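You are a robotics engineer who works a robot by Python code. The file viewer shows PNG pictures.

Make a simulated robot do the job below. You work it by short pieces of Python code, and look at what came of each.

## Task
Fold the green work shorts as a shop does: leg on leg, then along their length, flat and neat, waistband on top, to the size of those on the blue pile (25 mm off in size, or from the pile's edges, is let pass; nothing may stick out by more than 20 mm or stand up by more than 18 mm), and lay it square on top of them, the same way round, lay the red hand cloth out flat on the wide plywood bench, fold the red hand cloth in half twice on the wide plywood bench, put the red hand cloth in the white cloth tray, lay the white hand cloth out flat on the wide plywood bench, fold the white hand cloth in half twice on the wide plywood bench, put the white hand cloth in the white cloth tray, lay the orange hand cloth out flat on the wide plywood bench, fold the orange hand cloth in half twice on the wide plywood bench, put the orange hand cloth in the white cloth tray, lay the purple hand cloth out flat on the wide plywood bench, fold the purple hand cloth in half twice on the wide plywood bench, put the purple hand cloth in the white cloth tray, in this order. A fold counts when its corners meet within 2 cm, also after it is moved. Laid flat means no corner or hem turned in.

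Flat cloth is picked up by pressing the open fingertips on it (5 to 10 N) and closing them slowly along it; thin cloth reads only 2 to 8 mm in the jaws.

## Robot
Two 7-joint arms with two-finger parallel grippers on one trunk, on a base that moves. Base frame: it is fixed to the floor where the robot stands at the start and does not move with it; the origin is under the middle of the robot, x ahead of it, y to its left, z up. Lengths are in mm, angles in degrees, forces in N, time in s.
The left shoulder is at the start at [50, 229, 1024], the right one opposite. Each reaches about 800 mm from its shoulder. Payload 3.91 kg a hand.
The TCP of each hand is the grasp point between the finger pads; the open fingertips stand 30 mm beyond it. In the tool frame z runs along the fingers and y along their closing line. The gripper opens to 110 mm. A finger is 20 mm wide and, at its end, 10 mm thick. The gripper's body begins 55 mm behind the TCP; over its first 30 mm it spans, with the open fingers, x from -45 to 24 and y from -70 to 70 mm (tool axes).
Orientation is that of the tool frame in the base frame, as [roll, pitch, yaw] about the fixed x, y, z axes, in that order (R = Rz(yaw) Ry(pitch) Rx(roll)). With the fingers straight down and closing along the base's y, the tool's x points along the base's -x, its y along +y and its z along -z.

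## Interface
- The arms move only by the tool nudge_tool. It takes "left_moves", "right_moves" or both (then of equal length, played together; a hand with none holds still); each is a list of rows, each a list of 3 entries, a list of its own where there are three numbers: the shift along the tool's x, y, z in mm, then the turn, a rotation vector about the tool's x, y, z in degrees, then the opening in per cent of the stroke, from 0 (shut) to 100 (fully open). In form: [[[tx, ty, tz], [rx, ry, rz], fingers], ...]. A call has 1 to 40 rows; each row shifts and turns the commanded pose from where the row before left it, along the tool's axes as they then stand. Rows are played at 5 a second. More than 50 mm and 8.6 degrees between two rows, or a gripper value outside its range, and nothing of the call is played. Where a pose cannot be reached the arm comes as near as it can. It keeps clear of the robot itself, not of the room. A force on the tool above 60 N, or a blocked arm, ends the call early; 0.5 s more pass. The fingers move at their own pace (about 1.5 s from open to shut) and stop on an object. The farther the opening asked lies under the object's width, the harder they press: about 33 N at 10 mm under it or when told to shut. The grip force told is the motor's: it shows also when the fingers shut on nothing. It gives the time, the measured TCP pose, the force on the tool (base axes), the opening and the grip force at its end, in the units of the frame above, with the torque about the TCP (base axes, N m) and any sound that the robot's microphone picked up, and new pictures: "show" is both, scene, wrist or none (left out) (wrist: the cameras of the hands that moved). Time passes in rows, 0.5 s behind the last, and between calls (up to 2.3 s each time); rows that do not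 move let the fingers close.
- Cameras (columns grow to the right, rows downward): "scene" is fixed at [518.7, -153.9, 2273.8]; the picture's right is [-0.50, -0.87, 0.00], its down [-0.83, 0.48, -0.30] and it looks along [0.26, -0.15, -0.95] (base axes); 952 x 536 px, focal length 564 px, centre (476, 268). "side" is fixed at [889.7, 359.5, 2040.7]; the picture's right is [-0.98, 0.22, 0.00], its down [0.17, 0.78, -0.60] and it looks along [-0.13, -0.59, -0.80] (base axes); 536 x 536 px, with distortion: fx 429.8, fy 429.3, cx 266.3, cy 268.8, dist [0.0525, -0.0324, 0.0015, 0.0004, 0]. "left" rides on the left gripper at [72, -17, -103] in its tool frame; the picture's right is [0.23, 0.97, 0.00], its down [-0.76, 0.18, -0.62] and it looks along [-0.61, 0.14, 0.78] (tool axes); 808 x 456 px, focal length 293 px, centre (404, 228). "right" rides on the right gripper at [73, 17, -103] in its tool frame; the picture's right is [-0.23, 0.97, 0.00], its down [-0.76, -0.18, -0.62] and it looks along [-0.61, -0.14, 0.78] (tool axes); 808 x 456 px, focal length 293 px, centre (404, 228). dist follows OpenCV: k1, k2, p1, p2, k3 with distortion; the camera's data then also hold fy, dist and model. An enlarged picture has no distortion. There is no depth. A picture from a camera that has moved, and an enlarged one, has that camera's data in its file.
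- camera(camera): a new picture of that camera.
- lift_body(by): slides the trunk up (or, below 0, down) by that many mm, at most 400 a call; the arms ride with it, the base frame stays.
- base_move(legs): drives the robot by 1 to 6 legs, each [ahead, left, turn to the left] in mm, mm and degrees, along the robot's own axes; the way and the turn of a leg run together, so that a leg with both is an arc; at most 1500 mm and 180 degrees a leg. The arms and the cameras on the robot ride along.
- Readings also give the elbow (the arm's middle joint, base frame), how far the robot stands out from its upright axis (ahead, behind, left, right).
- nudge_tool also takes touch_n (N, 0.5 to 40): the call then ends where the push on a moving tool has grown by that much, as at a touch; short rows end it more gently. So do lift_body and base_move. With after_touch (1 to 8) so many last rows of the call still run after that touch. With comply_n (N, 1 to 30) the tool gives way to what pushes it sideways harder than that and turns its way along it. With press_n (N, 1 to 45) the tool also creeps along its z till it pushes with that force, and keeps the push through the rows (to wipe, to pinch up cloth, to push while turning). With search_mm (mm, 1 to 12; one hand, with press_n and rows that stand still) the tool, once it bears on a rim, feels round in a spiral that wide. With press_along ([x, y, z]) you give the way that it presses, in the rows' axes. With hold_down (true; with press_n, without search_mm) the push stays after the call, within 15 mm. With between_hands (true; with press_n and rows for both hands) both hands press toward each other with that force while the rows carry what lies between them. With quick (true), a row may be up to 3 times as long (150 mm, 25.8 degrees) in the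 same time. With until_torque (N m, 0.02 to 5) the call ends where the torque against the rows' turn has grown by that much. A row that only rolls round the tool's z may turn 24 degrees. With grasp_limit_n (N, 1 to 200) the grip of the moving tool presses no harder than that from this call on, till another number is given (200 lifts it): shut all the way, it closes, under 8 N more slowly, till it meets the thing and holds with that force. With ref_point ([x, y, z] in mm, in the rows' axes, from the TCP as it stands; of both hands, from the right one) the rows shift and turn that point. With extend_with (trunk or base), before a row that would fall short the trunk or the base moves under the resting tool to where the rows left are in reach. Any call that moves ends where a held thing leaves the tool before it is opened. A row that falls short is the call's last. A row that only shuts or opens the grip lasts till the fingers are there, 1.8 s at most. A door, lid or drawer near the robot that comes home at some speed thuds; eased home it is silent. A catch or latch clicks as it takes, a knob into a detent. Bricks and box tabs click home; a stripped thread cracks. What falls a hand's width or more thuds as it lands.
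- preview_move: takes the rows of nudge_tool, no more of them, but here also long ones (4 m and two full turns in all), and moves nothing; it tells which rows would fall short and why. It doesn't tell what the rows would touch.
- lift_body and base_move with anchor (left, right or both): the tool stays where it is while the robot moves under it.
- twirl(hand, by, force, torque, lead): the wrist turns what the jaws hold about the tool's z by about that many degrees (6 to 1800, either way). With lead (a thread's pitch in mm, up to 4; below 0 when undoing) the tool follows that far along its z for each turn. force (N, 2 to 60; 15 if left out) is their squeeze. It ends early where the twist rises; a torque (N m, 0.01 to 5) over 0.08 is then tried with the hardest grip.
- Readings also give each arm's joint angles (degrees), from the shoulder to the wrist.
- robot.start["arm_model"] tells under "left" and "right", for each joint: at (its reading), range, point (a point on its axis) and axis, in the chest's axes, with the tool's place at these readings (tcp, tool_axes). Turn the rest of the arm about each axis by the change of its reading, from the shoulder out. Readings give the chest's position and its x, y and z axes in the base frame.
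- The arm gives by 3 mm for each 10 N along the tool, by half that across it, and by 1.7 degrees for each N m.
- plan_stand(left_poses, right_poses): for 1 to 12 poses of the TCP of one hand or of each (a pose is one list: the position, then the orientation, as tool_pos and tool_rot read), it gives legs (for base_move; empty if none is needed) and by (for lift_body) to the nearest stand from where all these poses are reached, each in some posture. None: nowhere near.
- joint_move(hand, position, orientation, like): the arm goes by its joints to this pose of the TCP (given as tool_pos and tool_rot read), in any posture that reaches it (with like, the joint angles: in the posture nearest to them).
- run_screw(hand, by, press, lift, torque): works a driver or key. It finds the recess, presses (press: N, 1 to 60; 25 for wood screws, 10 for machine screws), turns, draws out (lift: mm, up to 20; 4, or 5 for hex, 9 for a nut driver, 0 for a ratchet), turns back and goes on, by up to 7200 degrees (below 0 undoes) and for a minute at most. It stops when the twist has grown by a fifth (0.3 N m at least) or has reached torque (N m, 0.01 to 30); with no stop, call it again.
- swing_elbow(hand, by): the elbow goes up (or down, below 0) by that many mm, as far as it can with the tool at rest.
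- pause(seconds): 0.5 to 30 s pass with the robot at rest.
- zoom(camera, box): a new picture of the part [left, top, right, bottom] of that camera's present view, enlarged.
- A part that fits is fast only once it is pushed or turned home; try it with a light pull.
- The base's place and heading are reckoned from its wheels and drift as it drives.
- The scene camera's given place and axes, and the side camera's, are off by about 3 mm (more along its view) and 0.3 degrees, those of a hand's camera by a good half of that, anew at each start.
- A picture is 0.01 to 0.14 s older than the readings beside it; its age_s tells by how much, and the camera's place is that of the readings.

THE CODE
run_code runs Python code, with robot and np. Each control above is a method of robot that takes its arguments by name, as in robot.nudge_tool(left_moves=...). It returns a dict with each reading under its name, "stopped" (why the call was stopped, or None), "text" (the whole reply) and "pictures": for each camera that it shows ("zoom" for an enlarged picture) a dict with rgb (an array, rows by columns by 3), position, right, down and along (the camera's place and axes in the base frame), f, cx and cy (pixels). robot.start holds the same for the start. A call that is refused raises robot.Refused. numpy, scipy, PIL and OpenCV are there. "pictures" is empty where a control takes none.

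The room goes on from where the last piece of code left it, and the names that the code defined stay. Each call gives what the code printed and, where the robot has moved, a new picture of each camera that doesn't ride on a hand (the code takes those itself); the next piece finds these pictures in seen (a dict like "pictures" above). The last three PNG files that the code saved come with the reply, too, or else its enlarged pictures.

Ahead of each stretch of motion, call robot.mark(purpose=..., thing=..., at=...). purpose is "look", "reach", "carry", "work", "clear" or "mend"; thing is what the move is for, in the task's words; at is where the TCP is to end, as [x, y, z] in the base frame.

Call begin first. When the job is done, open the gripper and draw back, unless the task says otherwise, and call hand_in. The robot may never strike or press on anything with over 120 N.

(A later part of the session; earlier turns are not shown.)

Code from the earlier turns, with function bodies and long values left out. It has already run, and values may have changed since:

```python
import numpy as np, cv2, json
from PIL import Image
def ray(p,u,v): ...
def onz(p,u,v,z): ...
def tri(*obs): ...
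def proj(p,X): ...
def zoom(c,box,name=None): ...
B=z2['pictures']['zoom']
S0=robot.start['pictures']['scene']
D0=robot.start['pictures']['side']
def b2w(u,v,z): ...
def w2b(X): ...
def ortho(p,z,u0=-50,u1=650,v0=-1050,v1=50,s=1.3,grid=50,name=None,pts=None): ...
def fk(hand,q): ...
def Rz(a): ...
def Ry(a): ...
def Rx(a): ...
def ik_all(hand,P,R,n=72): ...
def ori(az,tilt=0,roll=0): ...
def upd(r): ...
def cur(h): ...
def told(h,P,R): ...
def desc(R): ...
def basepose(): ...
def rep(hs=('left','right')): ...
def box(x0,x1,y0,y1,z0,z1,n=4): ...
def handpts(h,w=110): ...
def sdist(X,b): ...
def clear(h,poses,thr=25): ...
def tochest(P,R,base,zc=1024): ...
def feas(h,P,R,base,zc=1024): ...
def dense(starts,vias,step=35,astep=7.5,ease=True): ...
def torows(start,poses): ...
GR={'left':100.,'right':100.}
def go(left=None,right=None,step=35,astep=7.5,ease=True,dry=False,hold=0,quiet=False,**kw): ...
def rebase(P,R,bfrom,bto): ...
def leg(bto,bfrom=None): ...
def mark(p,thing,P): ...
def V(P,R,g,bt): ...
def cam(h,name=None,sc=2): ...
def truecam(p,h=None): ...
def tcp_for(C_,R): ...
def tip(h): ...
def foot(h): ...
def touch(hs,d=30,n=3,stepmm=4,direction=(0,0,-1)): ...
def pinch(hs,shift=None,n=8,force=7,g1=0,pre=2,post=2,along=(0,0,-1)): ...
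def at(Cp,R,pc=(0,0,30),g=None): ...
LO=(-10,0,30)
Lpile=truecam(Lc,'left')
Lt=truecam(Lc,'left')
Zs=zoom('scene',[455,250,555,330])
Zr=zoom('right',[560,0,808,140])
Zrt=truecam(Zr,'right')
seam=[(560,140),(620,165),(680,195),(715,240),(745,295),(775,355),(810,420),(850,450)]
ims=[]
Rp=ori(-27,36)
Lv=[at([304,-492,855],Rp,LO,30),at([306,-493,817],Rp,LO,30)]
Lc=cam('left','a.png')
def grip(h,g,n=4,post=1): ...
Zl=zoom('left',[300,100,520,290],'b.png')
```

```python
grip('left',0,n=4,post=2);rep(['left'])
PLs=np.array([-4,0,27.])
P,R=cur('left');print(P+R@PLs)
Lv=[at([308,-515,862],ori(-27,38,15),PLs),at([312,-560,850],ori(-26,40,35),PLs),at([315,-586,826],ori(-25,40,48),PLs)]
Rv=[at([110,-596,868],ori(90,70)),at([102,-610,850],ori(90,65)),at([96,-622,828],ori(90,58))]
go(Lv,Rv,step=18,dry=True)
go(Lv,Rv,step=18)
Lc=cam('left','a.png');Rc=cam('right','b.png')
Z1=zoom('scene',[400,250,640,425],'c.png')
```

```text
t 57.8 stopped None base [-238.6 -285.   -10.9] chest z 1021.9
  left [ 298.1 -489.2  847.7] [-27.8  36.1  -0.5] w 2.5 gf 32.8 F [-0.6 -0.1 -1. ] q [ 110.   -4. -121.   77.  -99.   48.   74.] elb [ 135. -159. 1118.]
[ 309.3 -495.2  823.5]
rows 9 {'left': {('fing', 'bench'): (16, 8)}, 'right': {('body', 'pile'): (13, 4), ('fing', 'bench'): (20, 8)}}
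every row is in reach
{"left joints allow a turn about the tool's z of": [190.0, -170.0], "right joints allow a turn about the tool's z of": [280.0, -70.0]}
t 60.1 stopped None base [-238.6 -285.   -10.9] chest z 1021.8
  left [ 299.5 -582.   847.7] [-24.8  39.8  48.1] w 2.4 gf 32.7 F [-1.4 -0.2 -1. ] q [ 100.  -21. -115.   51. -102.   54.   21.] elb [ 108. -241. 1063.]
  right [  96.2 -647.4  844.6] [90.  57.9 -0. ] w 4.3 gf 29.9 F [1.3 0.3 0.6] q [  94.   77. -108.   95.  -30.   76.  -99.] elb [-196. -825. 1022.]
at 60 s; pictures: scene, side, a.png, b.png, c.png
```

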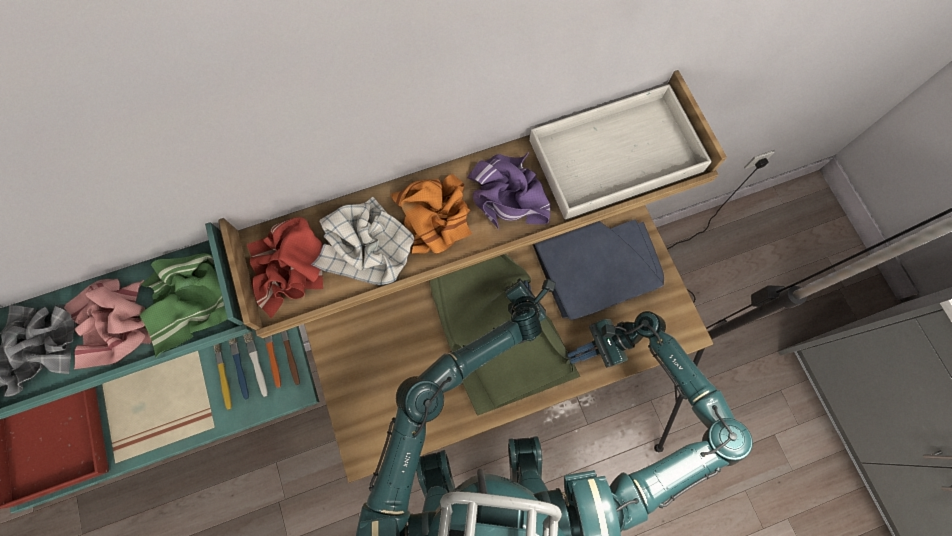

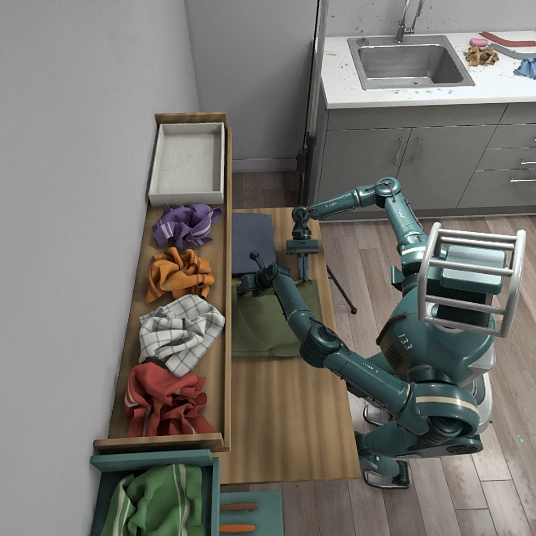

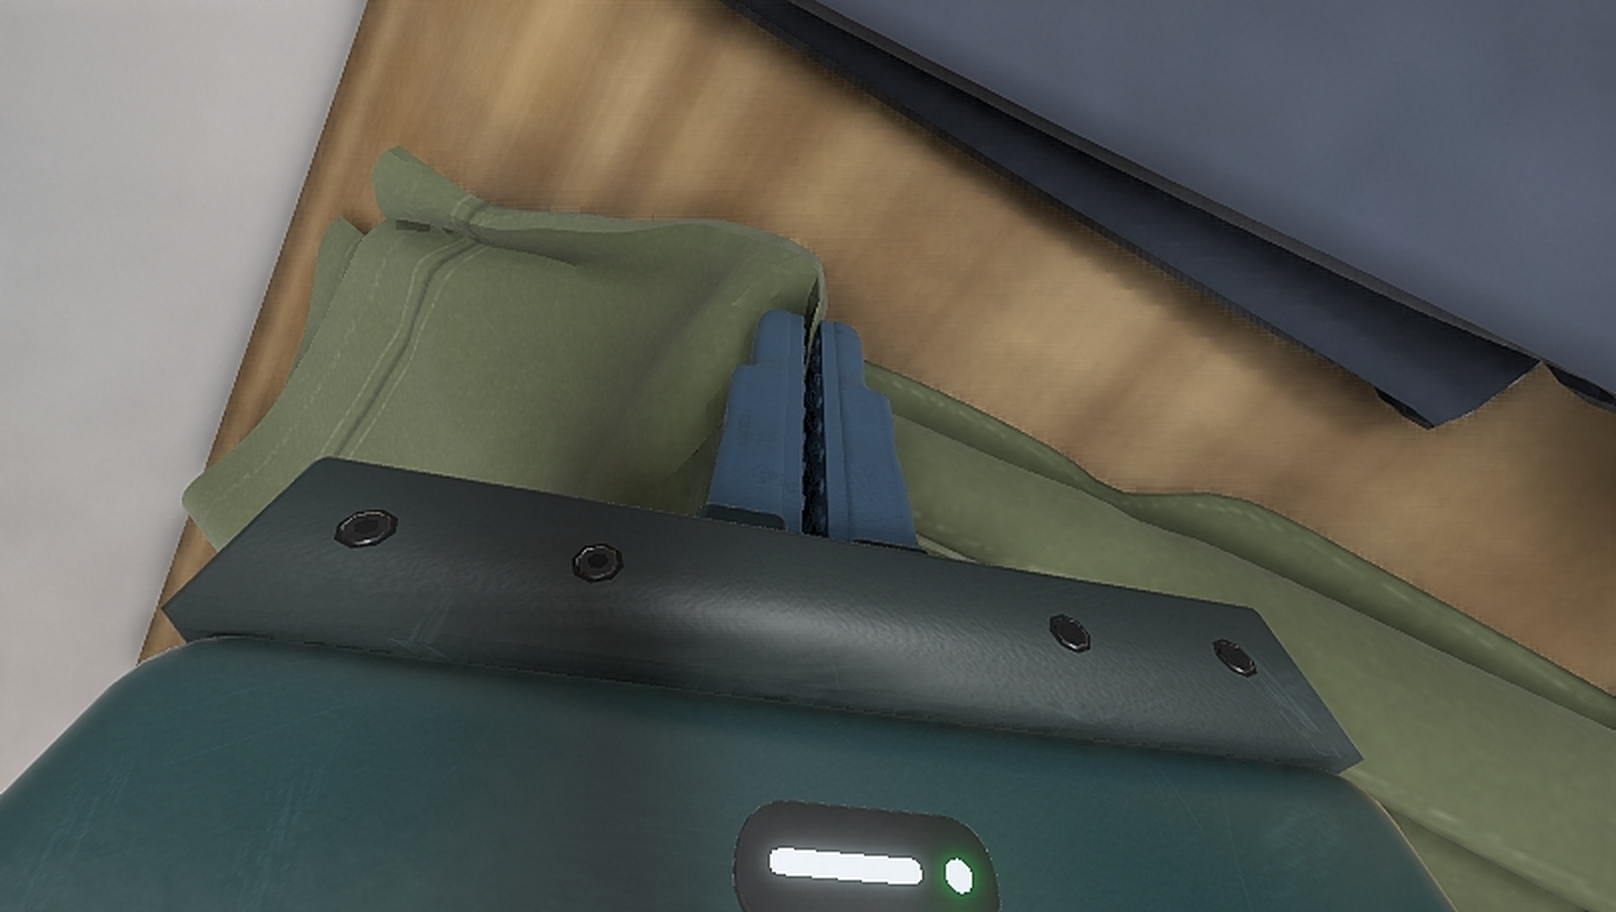

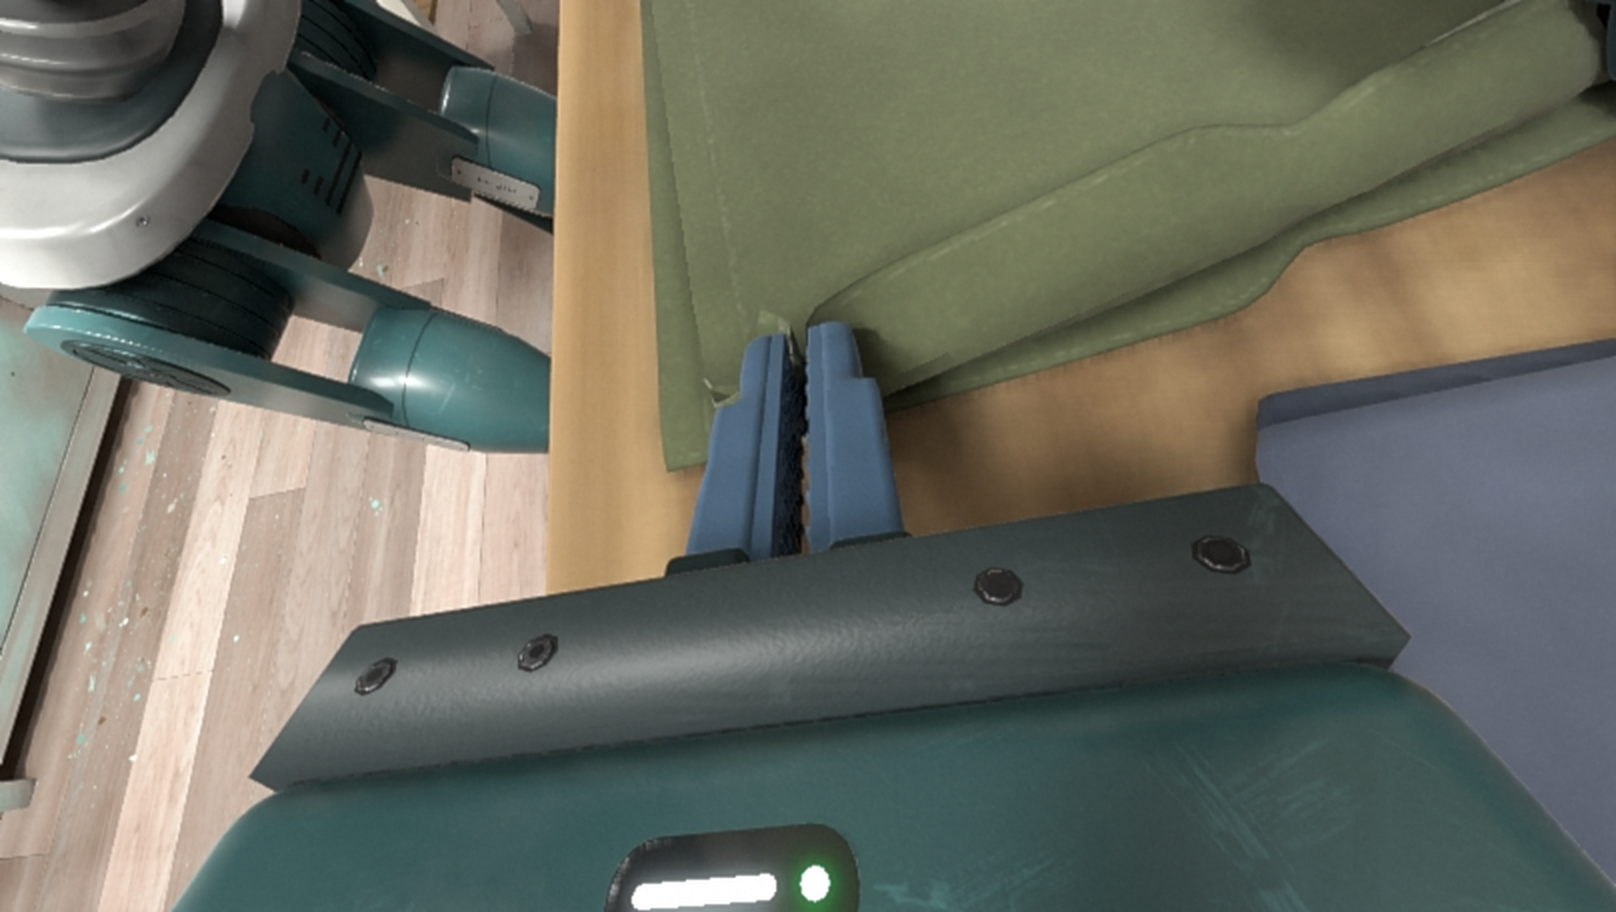

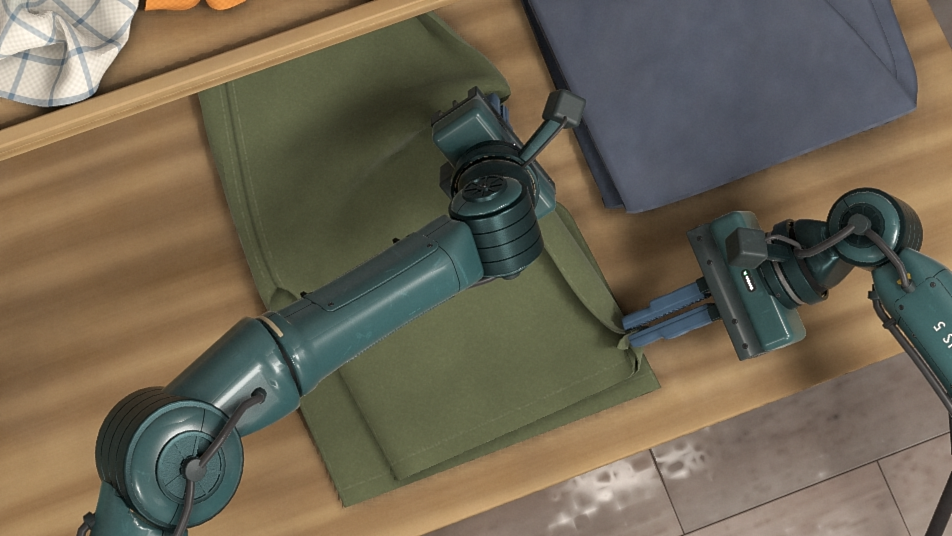

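```python
Lv=[at([321,-562,824],ori(-25,40,55),PLs)]
Rv=[at([86,-598,822],ori(90,58))]
go(Lv,Rv,step=10)
Z0=zoom('scene',[400,250,640,425],'a.png')
mark('clear','green work shorts',[300,-500,930])
PL,RL=cur('left');PR,RR_=cur('right')
Lv=[(PL+[0,0,2],RL,22),(PL+[-8,0,25],RL,30),(np.array([310,-440,935.]),ori(-35,42,15),40)]
Rv=[(PR+[0,-2,0],RR_,35),(PR+[0,-25,12],RR_,50),(np.array([120,-720,915.]),ori(80,52),50)]
go(Lv,Rv,step=[0.5,10,30])
Lc=cam('left','b.png')
Z1=zoom('scene',[400,250,640,425],'c.png')
```

```text
{"left joints allow a turn about the tool's z of": [190.0, -160.0], "right joints allow a turn about the tool's z of": [280.0, -70.0]}
t 61.5 stopped None base [-238.6 -285.   -10.9] chest z 1021.7
  left [ 303.6 -559.2  846.3] [-24.9  39.6  54.9] w 2.5 gf 33.1 F [-5.4 -1.8 -0.6] q [ 102.  -16. -116.   58. -103.   53.   17.] elb [ 120. -219. 1074.]
  right [  86.8 -622.8  839. ] [89.5 58.  -0.4] w 4.5 gf 30.4 F [4.6 0.4 1.7] q [  93.   78. -108.  101.  -32.   71.  -97.] elb [-203. -825. 1020.]
{"left joints allow a turn about the tool's z of": [220.0, -130.0], "right joints allow a turn about the tool's z of": [260.0, -80.0]}
t 65.5 stopped None base [-238.6 -285.   -10.9] chest z 1022.0
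  left [ 310.7 -437.7  934.9] [-34.7  42.4  15.6] w 43.0 gf 0.1 F [-0.7 -0.4 -1.7] q [ 113.   13. -110.   90. -105.   51.   48.] elb [ 144.  -68. 1135.]
  right [ 120.3 -720.3  913.7] [80.7 52.1  0.2] w 55.0 gf 0.1 F [-0.1  0.2  0.3] q [ 100.   78. -101.   85.  -36.   85.  -87.] elb [-204. -826. 1033.]
at 66 s; pictures: scene, side, a.png, b.png, c.png
```

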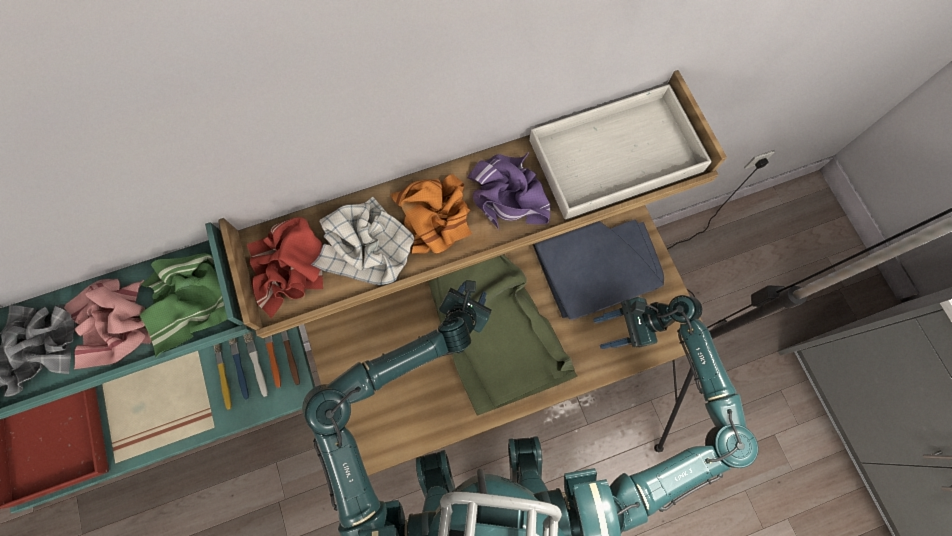

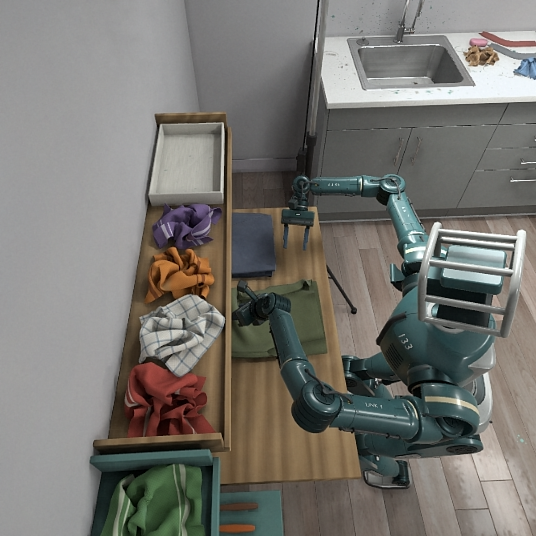

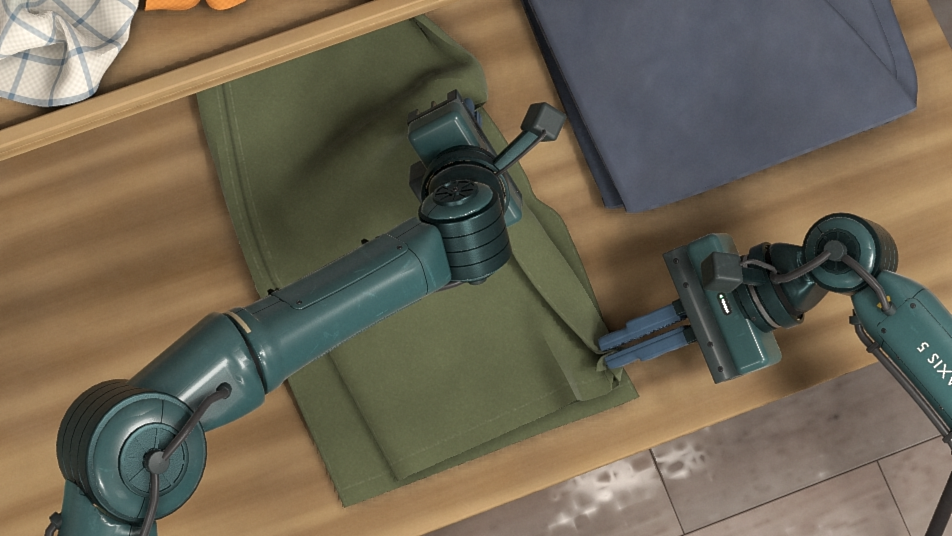

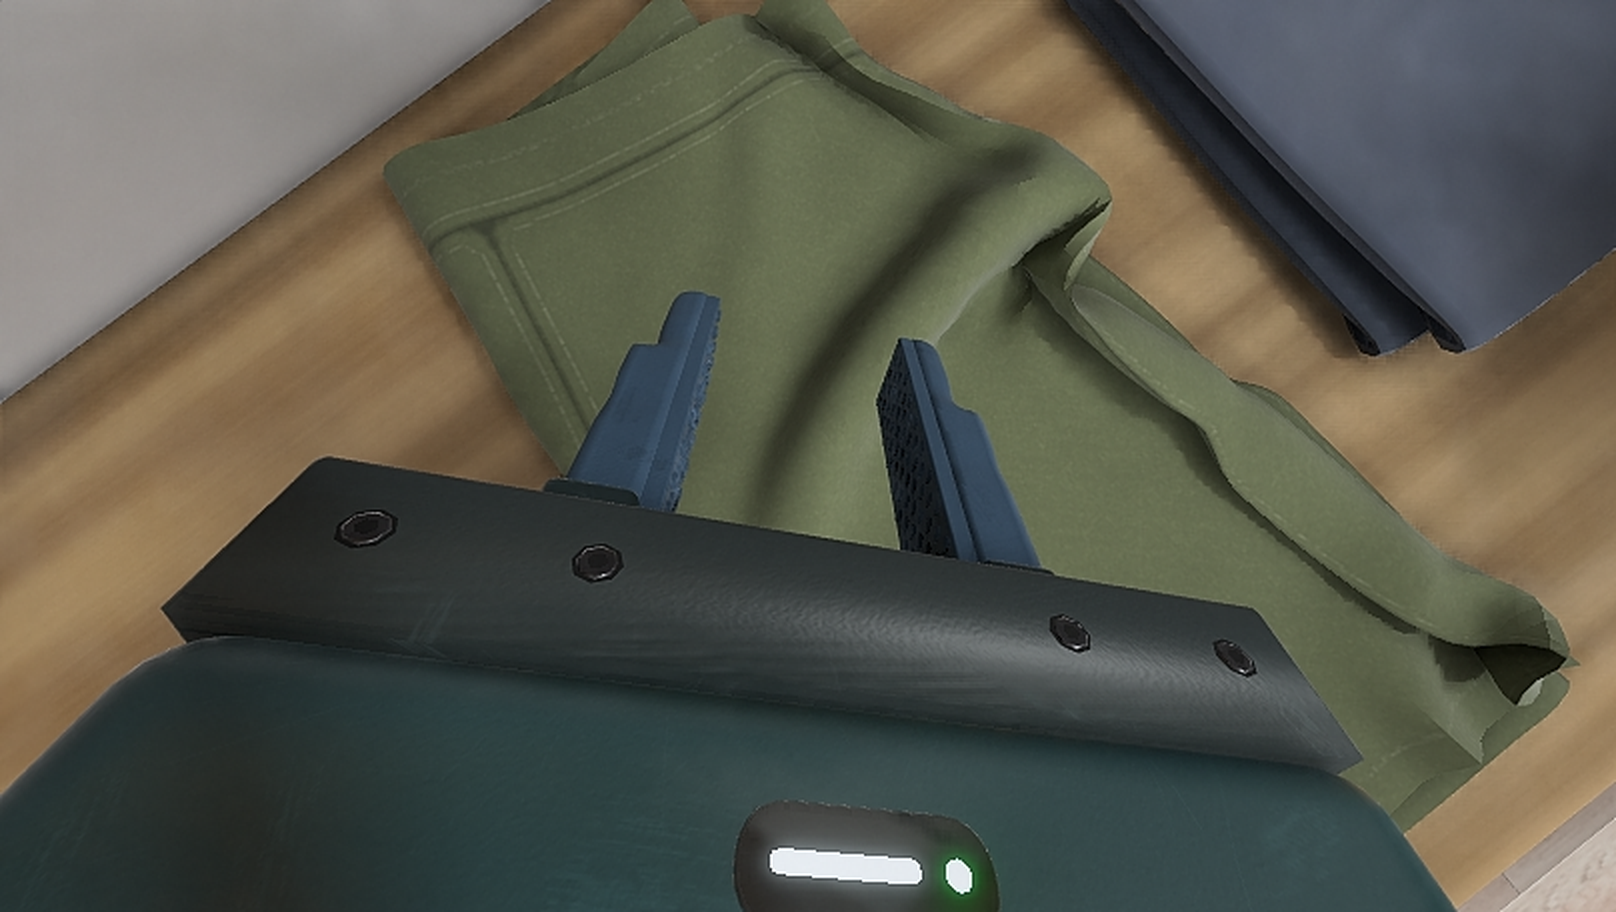

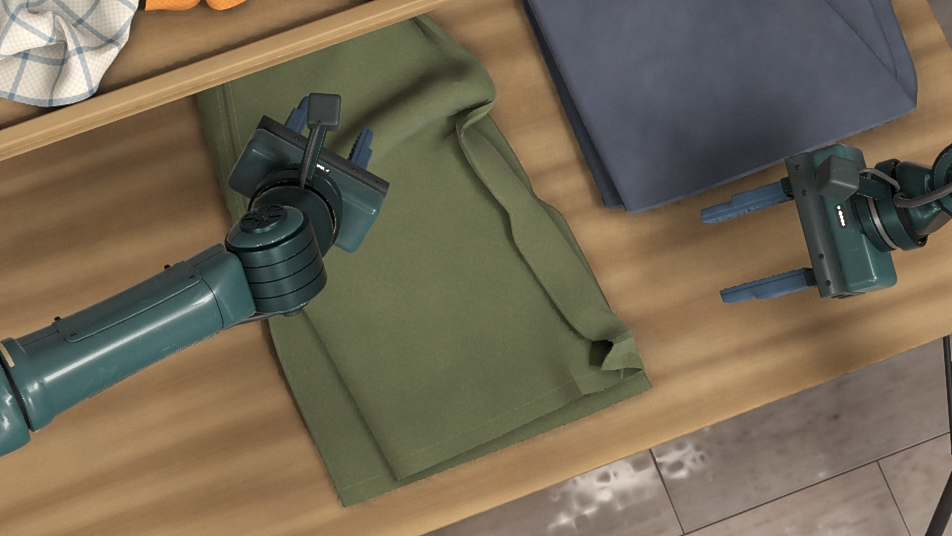

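```python
Lt=truecam(Lc,'left')
Za=zoom('left',[560,150,808,400],'a.png')
Zb=zoom('left',[330,0,600,170],'b.png')
Rc=cam('right','c.png')
```

```text
at 66 s; pictures: a.png, b.png, c.png
```

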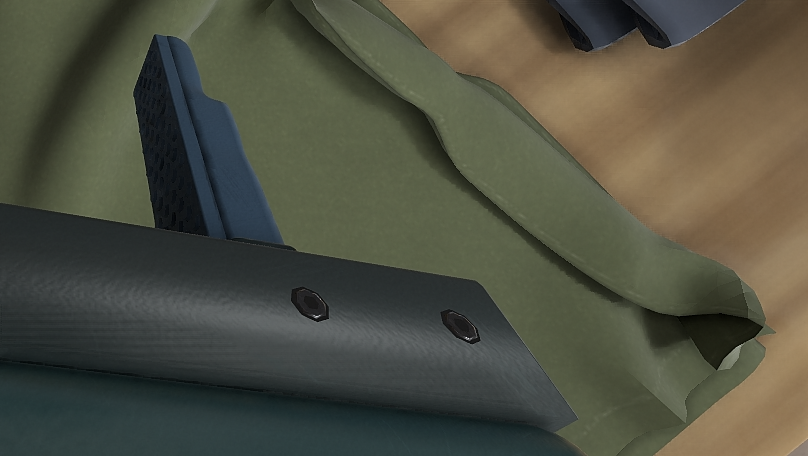

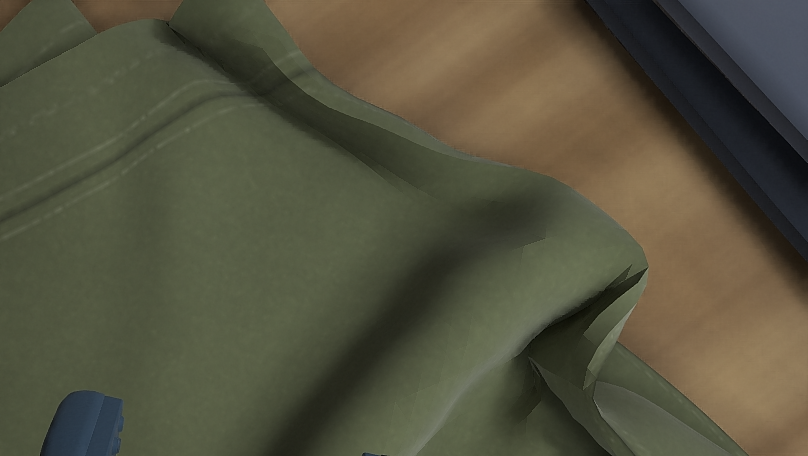

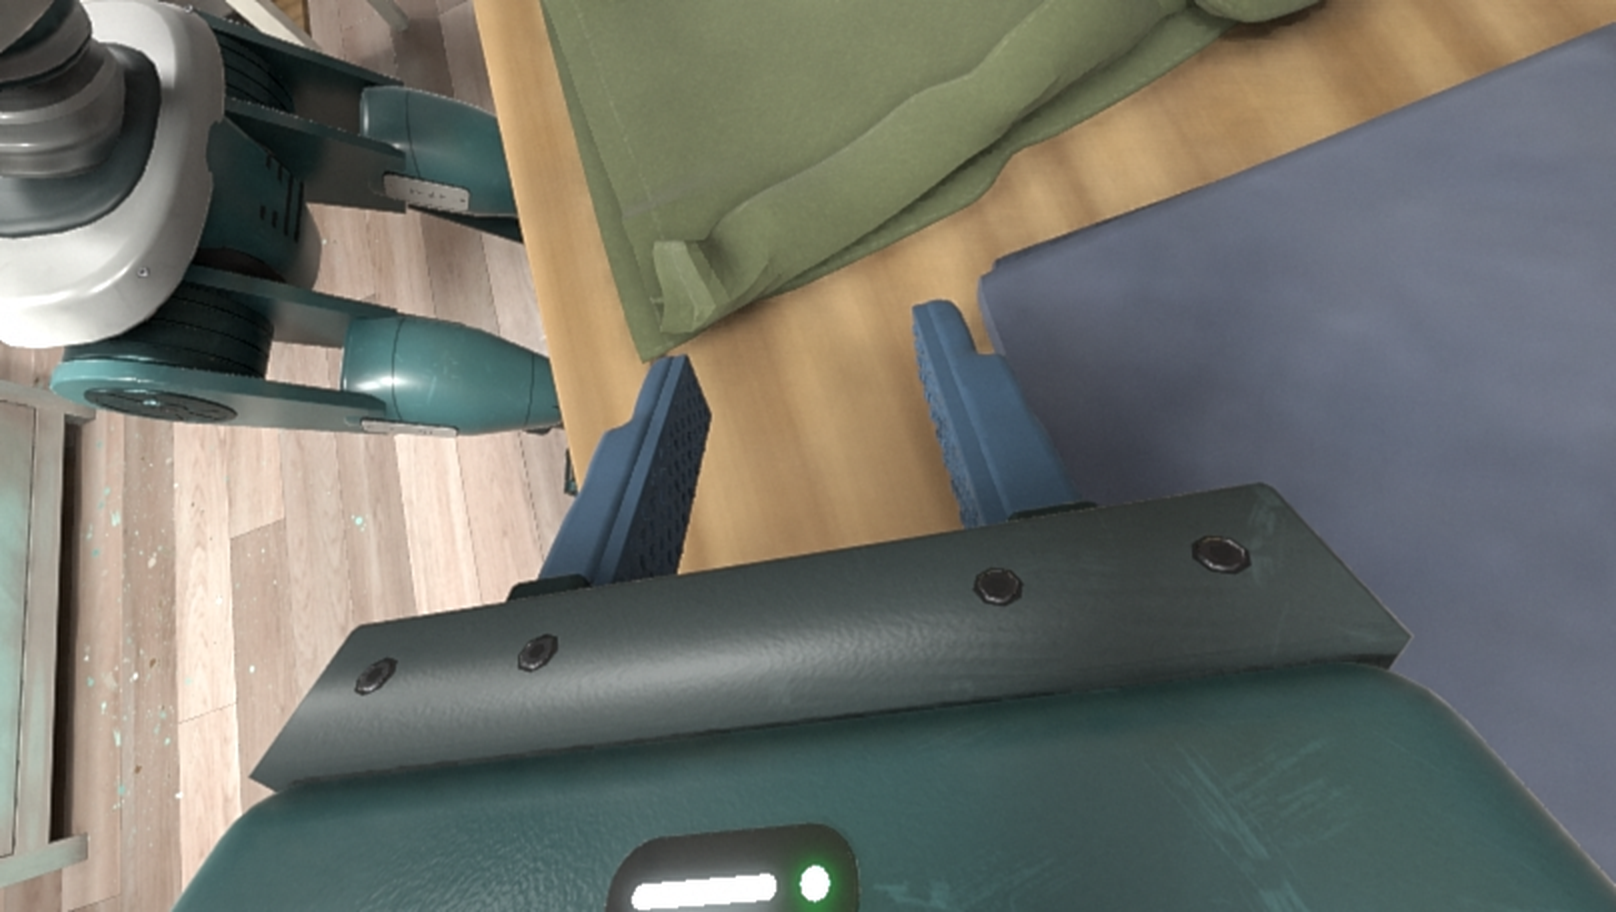

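```python
Rt=truecam(Rc,'right');Zat=truecam(Za,'left')
Zr=zoom('right',[290,0,650,200]);Zrt=truecam(Zr,'right')
seam=[(340,55),(385,85),(425,112),(455,165),(500,205),(550,245),(600,280),(645,305),(682,316),(760,322),(722,371)]
im=Zr['rgb'].copy()
for px in seam:
    for z_,col in((810,(255,0,0)),(820,(255,255,0)),(830,(0,255,255)),(840,(255,0,255))):
        q=proj(Zrt,onz(Zat,*px,z_));cv2.circle(im,tuple(int(round(x)) for x in q),2,col,-1)
    print(px,w2b(onz(Zat,*px,815)),w2b(onz(Zat,*px,825)))
Image.fromarray(im).resize((1616,912)).save('a.png')
ortho(Z1,818,u0=0,u1=450,v0=-720,v1=-280,s=2,grid=20,name='b.png')
# lamp pole as a vertical line
def vline(p,px):
    o,d=ray(p,*px);return o[:2],d[:2]
(o1,d1),(o2,d2)=vline(S0,(940,228)),vline(D0,(316,40))
t=np.linalg.solve(np.stack([d1,-d2],1),o2-o1);print('pole',w2b(np.append(o1+d1*t[0],0)))
for base in [(-238,-430,-11),(-238,-520,-11),(-238,-600,-11),(-238,-520,0)]:
    print(base)
    for az in(-90,-60):
        for roll in(90,-90):
            R=ori(az,35,roll);print('  ',az,roll,feas('right',np.array([135,-580,818])-R[:,2]*28,R,base))
```

```text
(340, 55) [ 272.1 -559.3  815. ] [ 273.1 -554.2  825. ]
(385, 85) [ 249.  -566.9  815. ] [ 251.  -561.4  825. ]
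(425, 112) [ 228.7 -573.5  815. ] [ 231.4 -567.7  825. ]
(455, 165) [ 202.1 -569.   815. ] [ 205.9 -563.4  825. ]
(500, 205) [ 176.4 -573.5  815. ] [ 181.3 -567.8  825. ]
(550, 245) [ 149.9 -579.7  815. ] [ 155.9 -573.7  825. ]
(600, 280) [ 125.4 -587.3  815. ] [ 132.4 -580.9  825. ]
(645, 305) [ 105.8 -595.8  815. ] [ 113.5 -589.1  825. ]
(682, 316) [  92.9 -605.4  815. ] [ 101.2 -598.3  825. ]
(760, 322) [  71.6 -630.3  815. ] [  80.7 -622.2  825. ]
(722, 371) [  65.2 -603.7  815. ] [  74.6 -596.7  825. ]
pole [   37.5 -1149.5     0. ]
(-238, -430, -11)
   -90 90 d=423 margin 22 sw 130 q [ 116.   -1. -121.  100.  106.  -91.   77.] elbow [  49. -698. 1151.] n=16
   -90 -90 d=423 margin 22 sw 130 q [ 116.   -1. -121.  100.  106.  -91. -103.] elbow [  49. -698. 1151.] n=16
   -60 90 d=361 margin 26 sw 130 q [ 119.    3. -121.  115.   91.  -85.   63.] elbow [  38. -717. 1167.] n=16
   -60 -90 d=361 margin 26 sw 130 q [ 119.    3. -121.  115.   91.  -85. -117.] elbow [  38. -717. 1167.] n=16
(-238, -520, -11)
   -90 90 d=474 margin 10 sw 120 q [ 107.  -12. -112.   86.  104. -102.   80.] elbow [  66. -726. 1106.] n=10
   -90 -90 d=474 margin 10 sw 120 q [ 107.  -12. -112.   86.  104. -102. -100.] elbow [  66. -726. 1106.] n=10
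   -60 90 d=416 margin 14 sw 120 q [ 110.   -9. -110.  102.   91.  -96.   65.] elbow [  62. -745. 1121.] n=12
   -60 -90 d=416 margin 14 sw 120 q [ 110.   -9. -110.  102.   91.  -96. -115.] elbow [  62. -745. 1121.] n=12
(-238, -600, -11)
   -90 90 NO d=528
   -90 -90 NO d=528
   -60 90 d=474 margin 3 sw 100 q [  94.  -20.  -98.   86. -101.  112. -118.] elbow [  70. -769. 1043.] n=6
   -60 -90 d=474 margin 3 sw 100 q [  94.  -20.  -98.   86. -101.  112.   62.] elbow [  70. -769. 1043.] n=6
(-238, -520, 0)
   -90 90 d=437 margin 19 sw 130 q [ 115.   -4. -121.   96.  113.  -93.   86.] elbow [  95. -712. 1147.] n=12
   -90 -90 d=437 margin 19 sw 130 q [ 115.   -4. -121.   96.  113.  -93.  -94.] elbow [  95. -712. 1147.] n=12
   -60 90 d=381 margin 21 sw 130 q [ 118.   -2. -119.  110.   99.  -88.   72.] elbow [  89. -722. 1163.] n=16
   -60 -90 d=381 margin 21 sw 130 q [ 118.   -2. -119.  110.   99.  -88. -108.] elbow [  89. -722. 1163.] n=16
at 66 s; pictures: a.png, b.png
```

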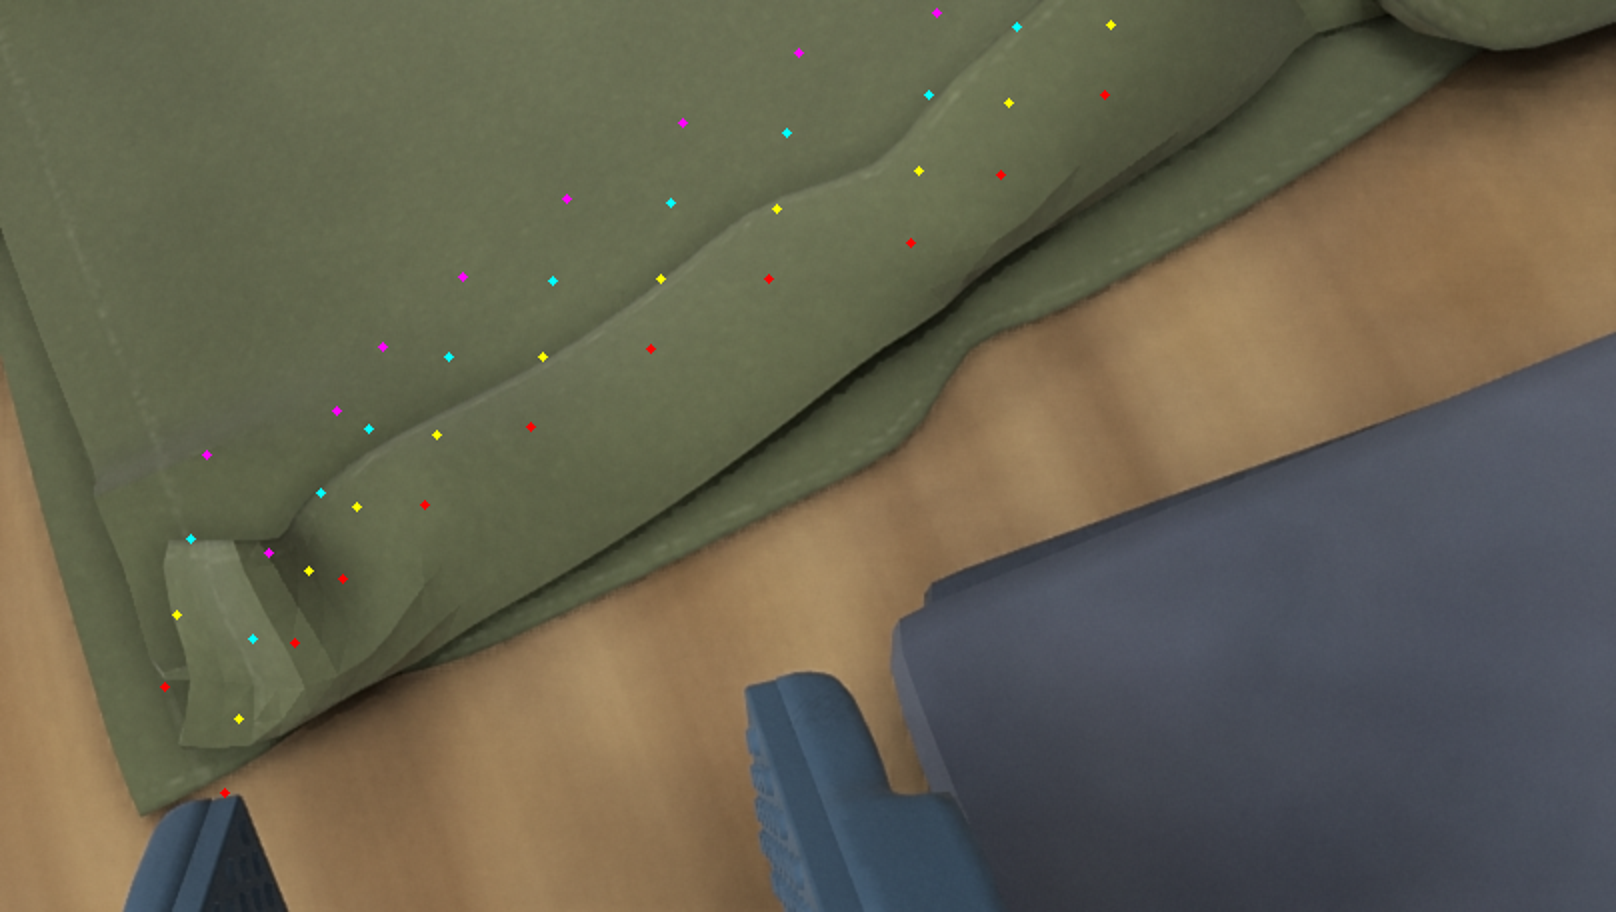

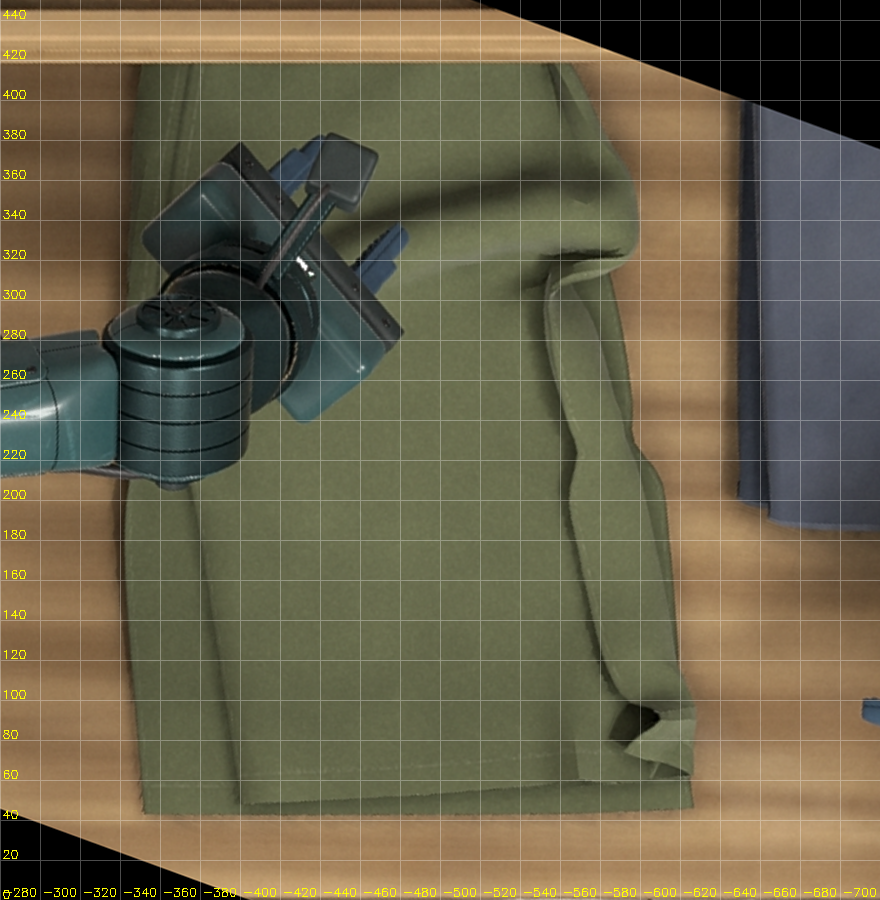

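```python
mark('mend','green work shorts',[131,-580,845])
r=upd(robot.base_move(legs=[leg((-238,-430,-11))],anchor='both'));print(r['stopped']);rep()
Rs=ori(-85,33,-90)
Lv=[(np.array([370,-462,920.]),ori(-28,48,5),35),(np.array([440,-495,890.]),ori(-24,52,0),30)]
Rv=[(np.array([125,-660,915.]),ori(30,12,0)@Rz(0),45),at([131,-578,865],Rs,(0,0,30),36)]
D=go(Lv,Rv,dry=True)
print(desc(Rs),[desc(x[1]) for x in D['right'][::3]])
```

```text
None
t 69.2 stopped None base [-237.  -433.2  -10.2] chest z 1021.5
  left [ 309.5 -440.9  935.1] [-34.1  42.3  15.7] w 43.0 gf 0.2 F [-0.8 -0.  -1.4] q [ 117.   39. -113.  109. -107.   50.   41.] elb [ 111.  -79. 1130.]
  right [ 120.5 -723.2  912.8] [80.9 52.1  0.2] w 55.0 gf 0.1 F [-0.2  0.1  0. ] q [ 102.   75. -102.  110.  -40.   63.  -69.] elb [-187. -974. 1038.]
rows 16 {'left': {}, 'right': {}}
every row is in reach
[-85.  33. -90.] [array([79.5, 50.6,  1. ]), array([67.3, 37.2,  7.3]), array([51.9, 22.7,  9.3]), array([  6.2,  10.5, -20.8]), array([-67.3,  20.2, -81.9]), array([-85.,  33., -90.])]
at 69 s; pictures: scene, side
```

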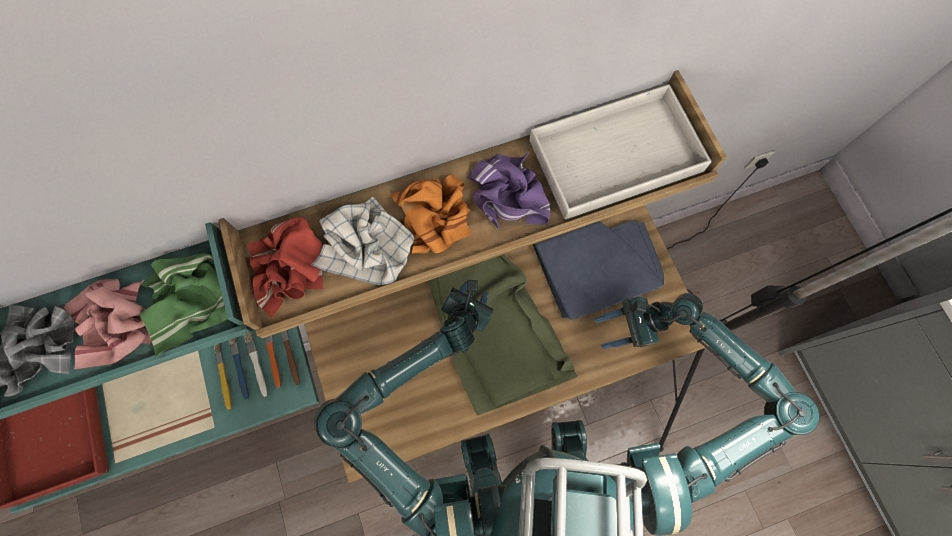

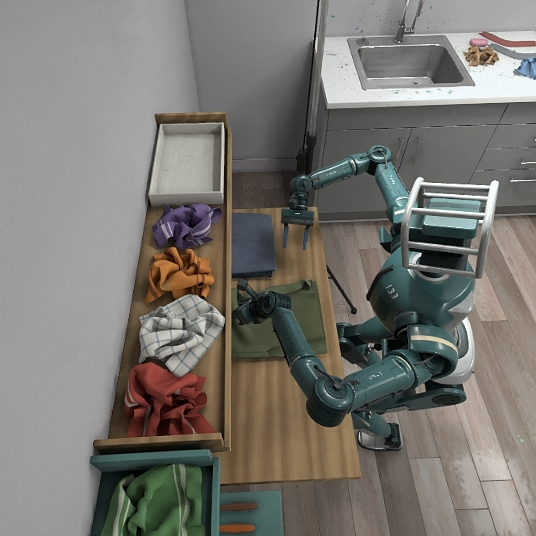

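```python
La=truecam(cam('left'),'left')
go(Lv,Rv)
Lc=cam('left','a.png');Rc=cam('right','b.png');Lt=truecam(Lc,'left');Rt=truecam(Rc,'right')
Zl=zoom('left',[280,30,560,230],'c.png');Zlt=truecam(Zl,'left')
```

```text
{"left joints allow a turn about the tool's z of": [260.0, -150.0], "right joints allow a turn about the tool's z of": [120.0, -240.0]}
t 73.0 stopped None base [-236.9 -433.3  -10.2] chest z 1021.6
  left [ 439.9 -495.6  890.5] [-24.2  52.    0. ] w 34.0 gf 0.1 F [-0.8 -0.  -2.1] q [ 101.   22. -110.   78. -123.   42.   64.] elb [ 158. -172. 1071.]
  right [ 129.1 -561.9  890.2] [-85.1  33.1 -90. ] w 38.6 gf 0.0 F [-0.1 -0.3 -0.2] q [ 122.    3. -116.  104.  -72.   94.   73.] elb [  35. -715. 1179.]
at 73 s; pictures: scene, side, a.png, b.png, c.png
```

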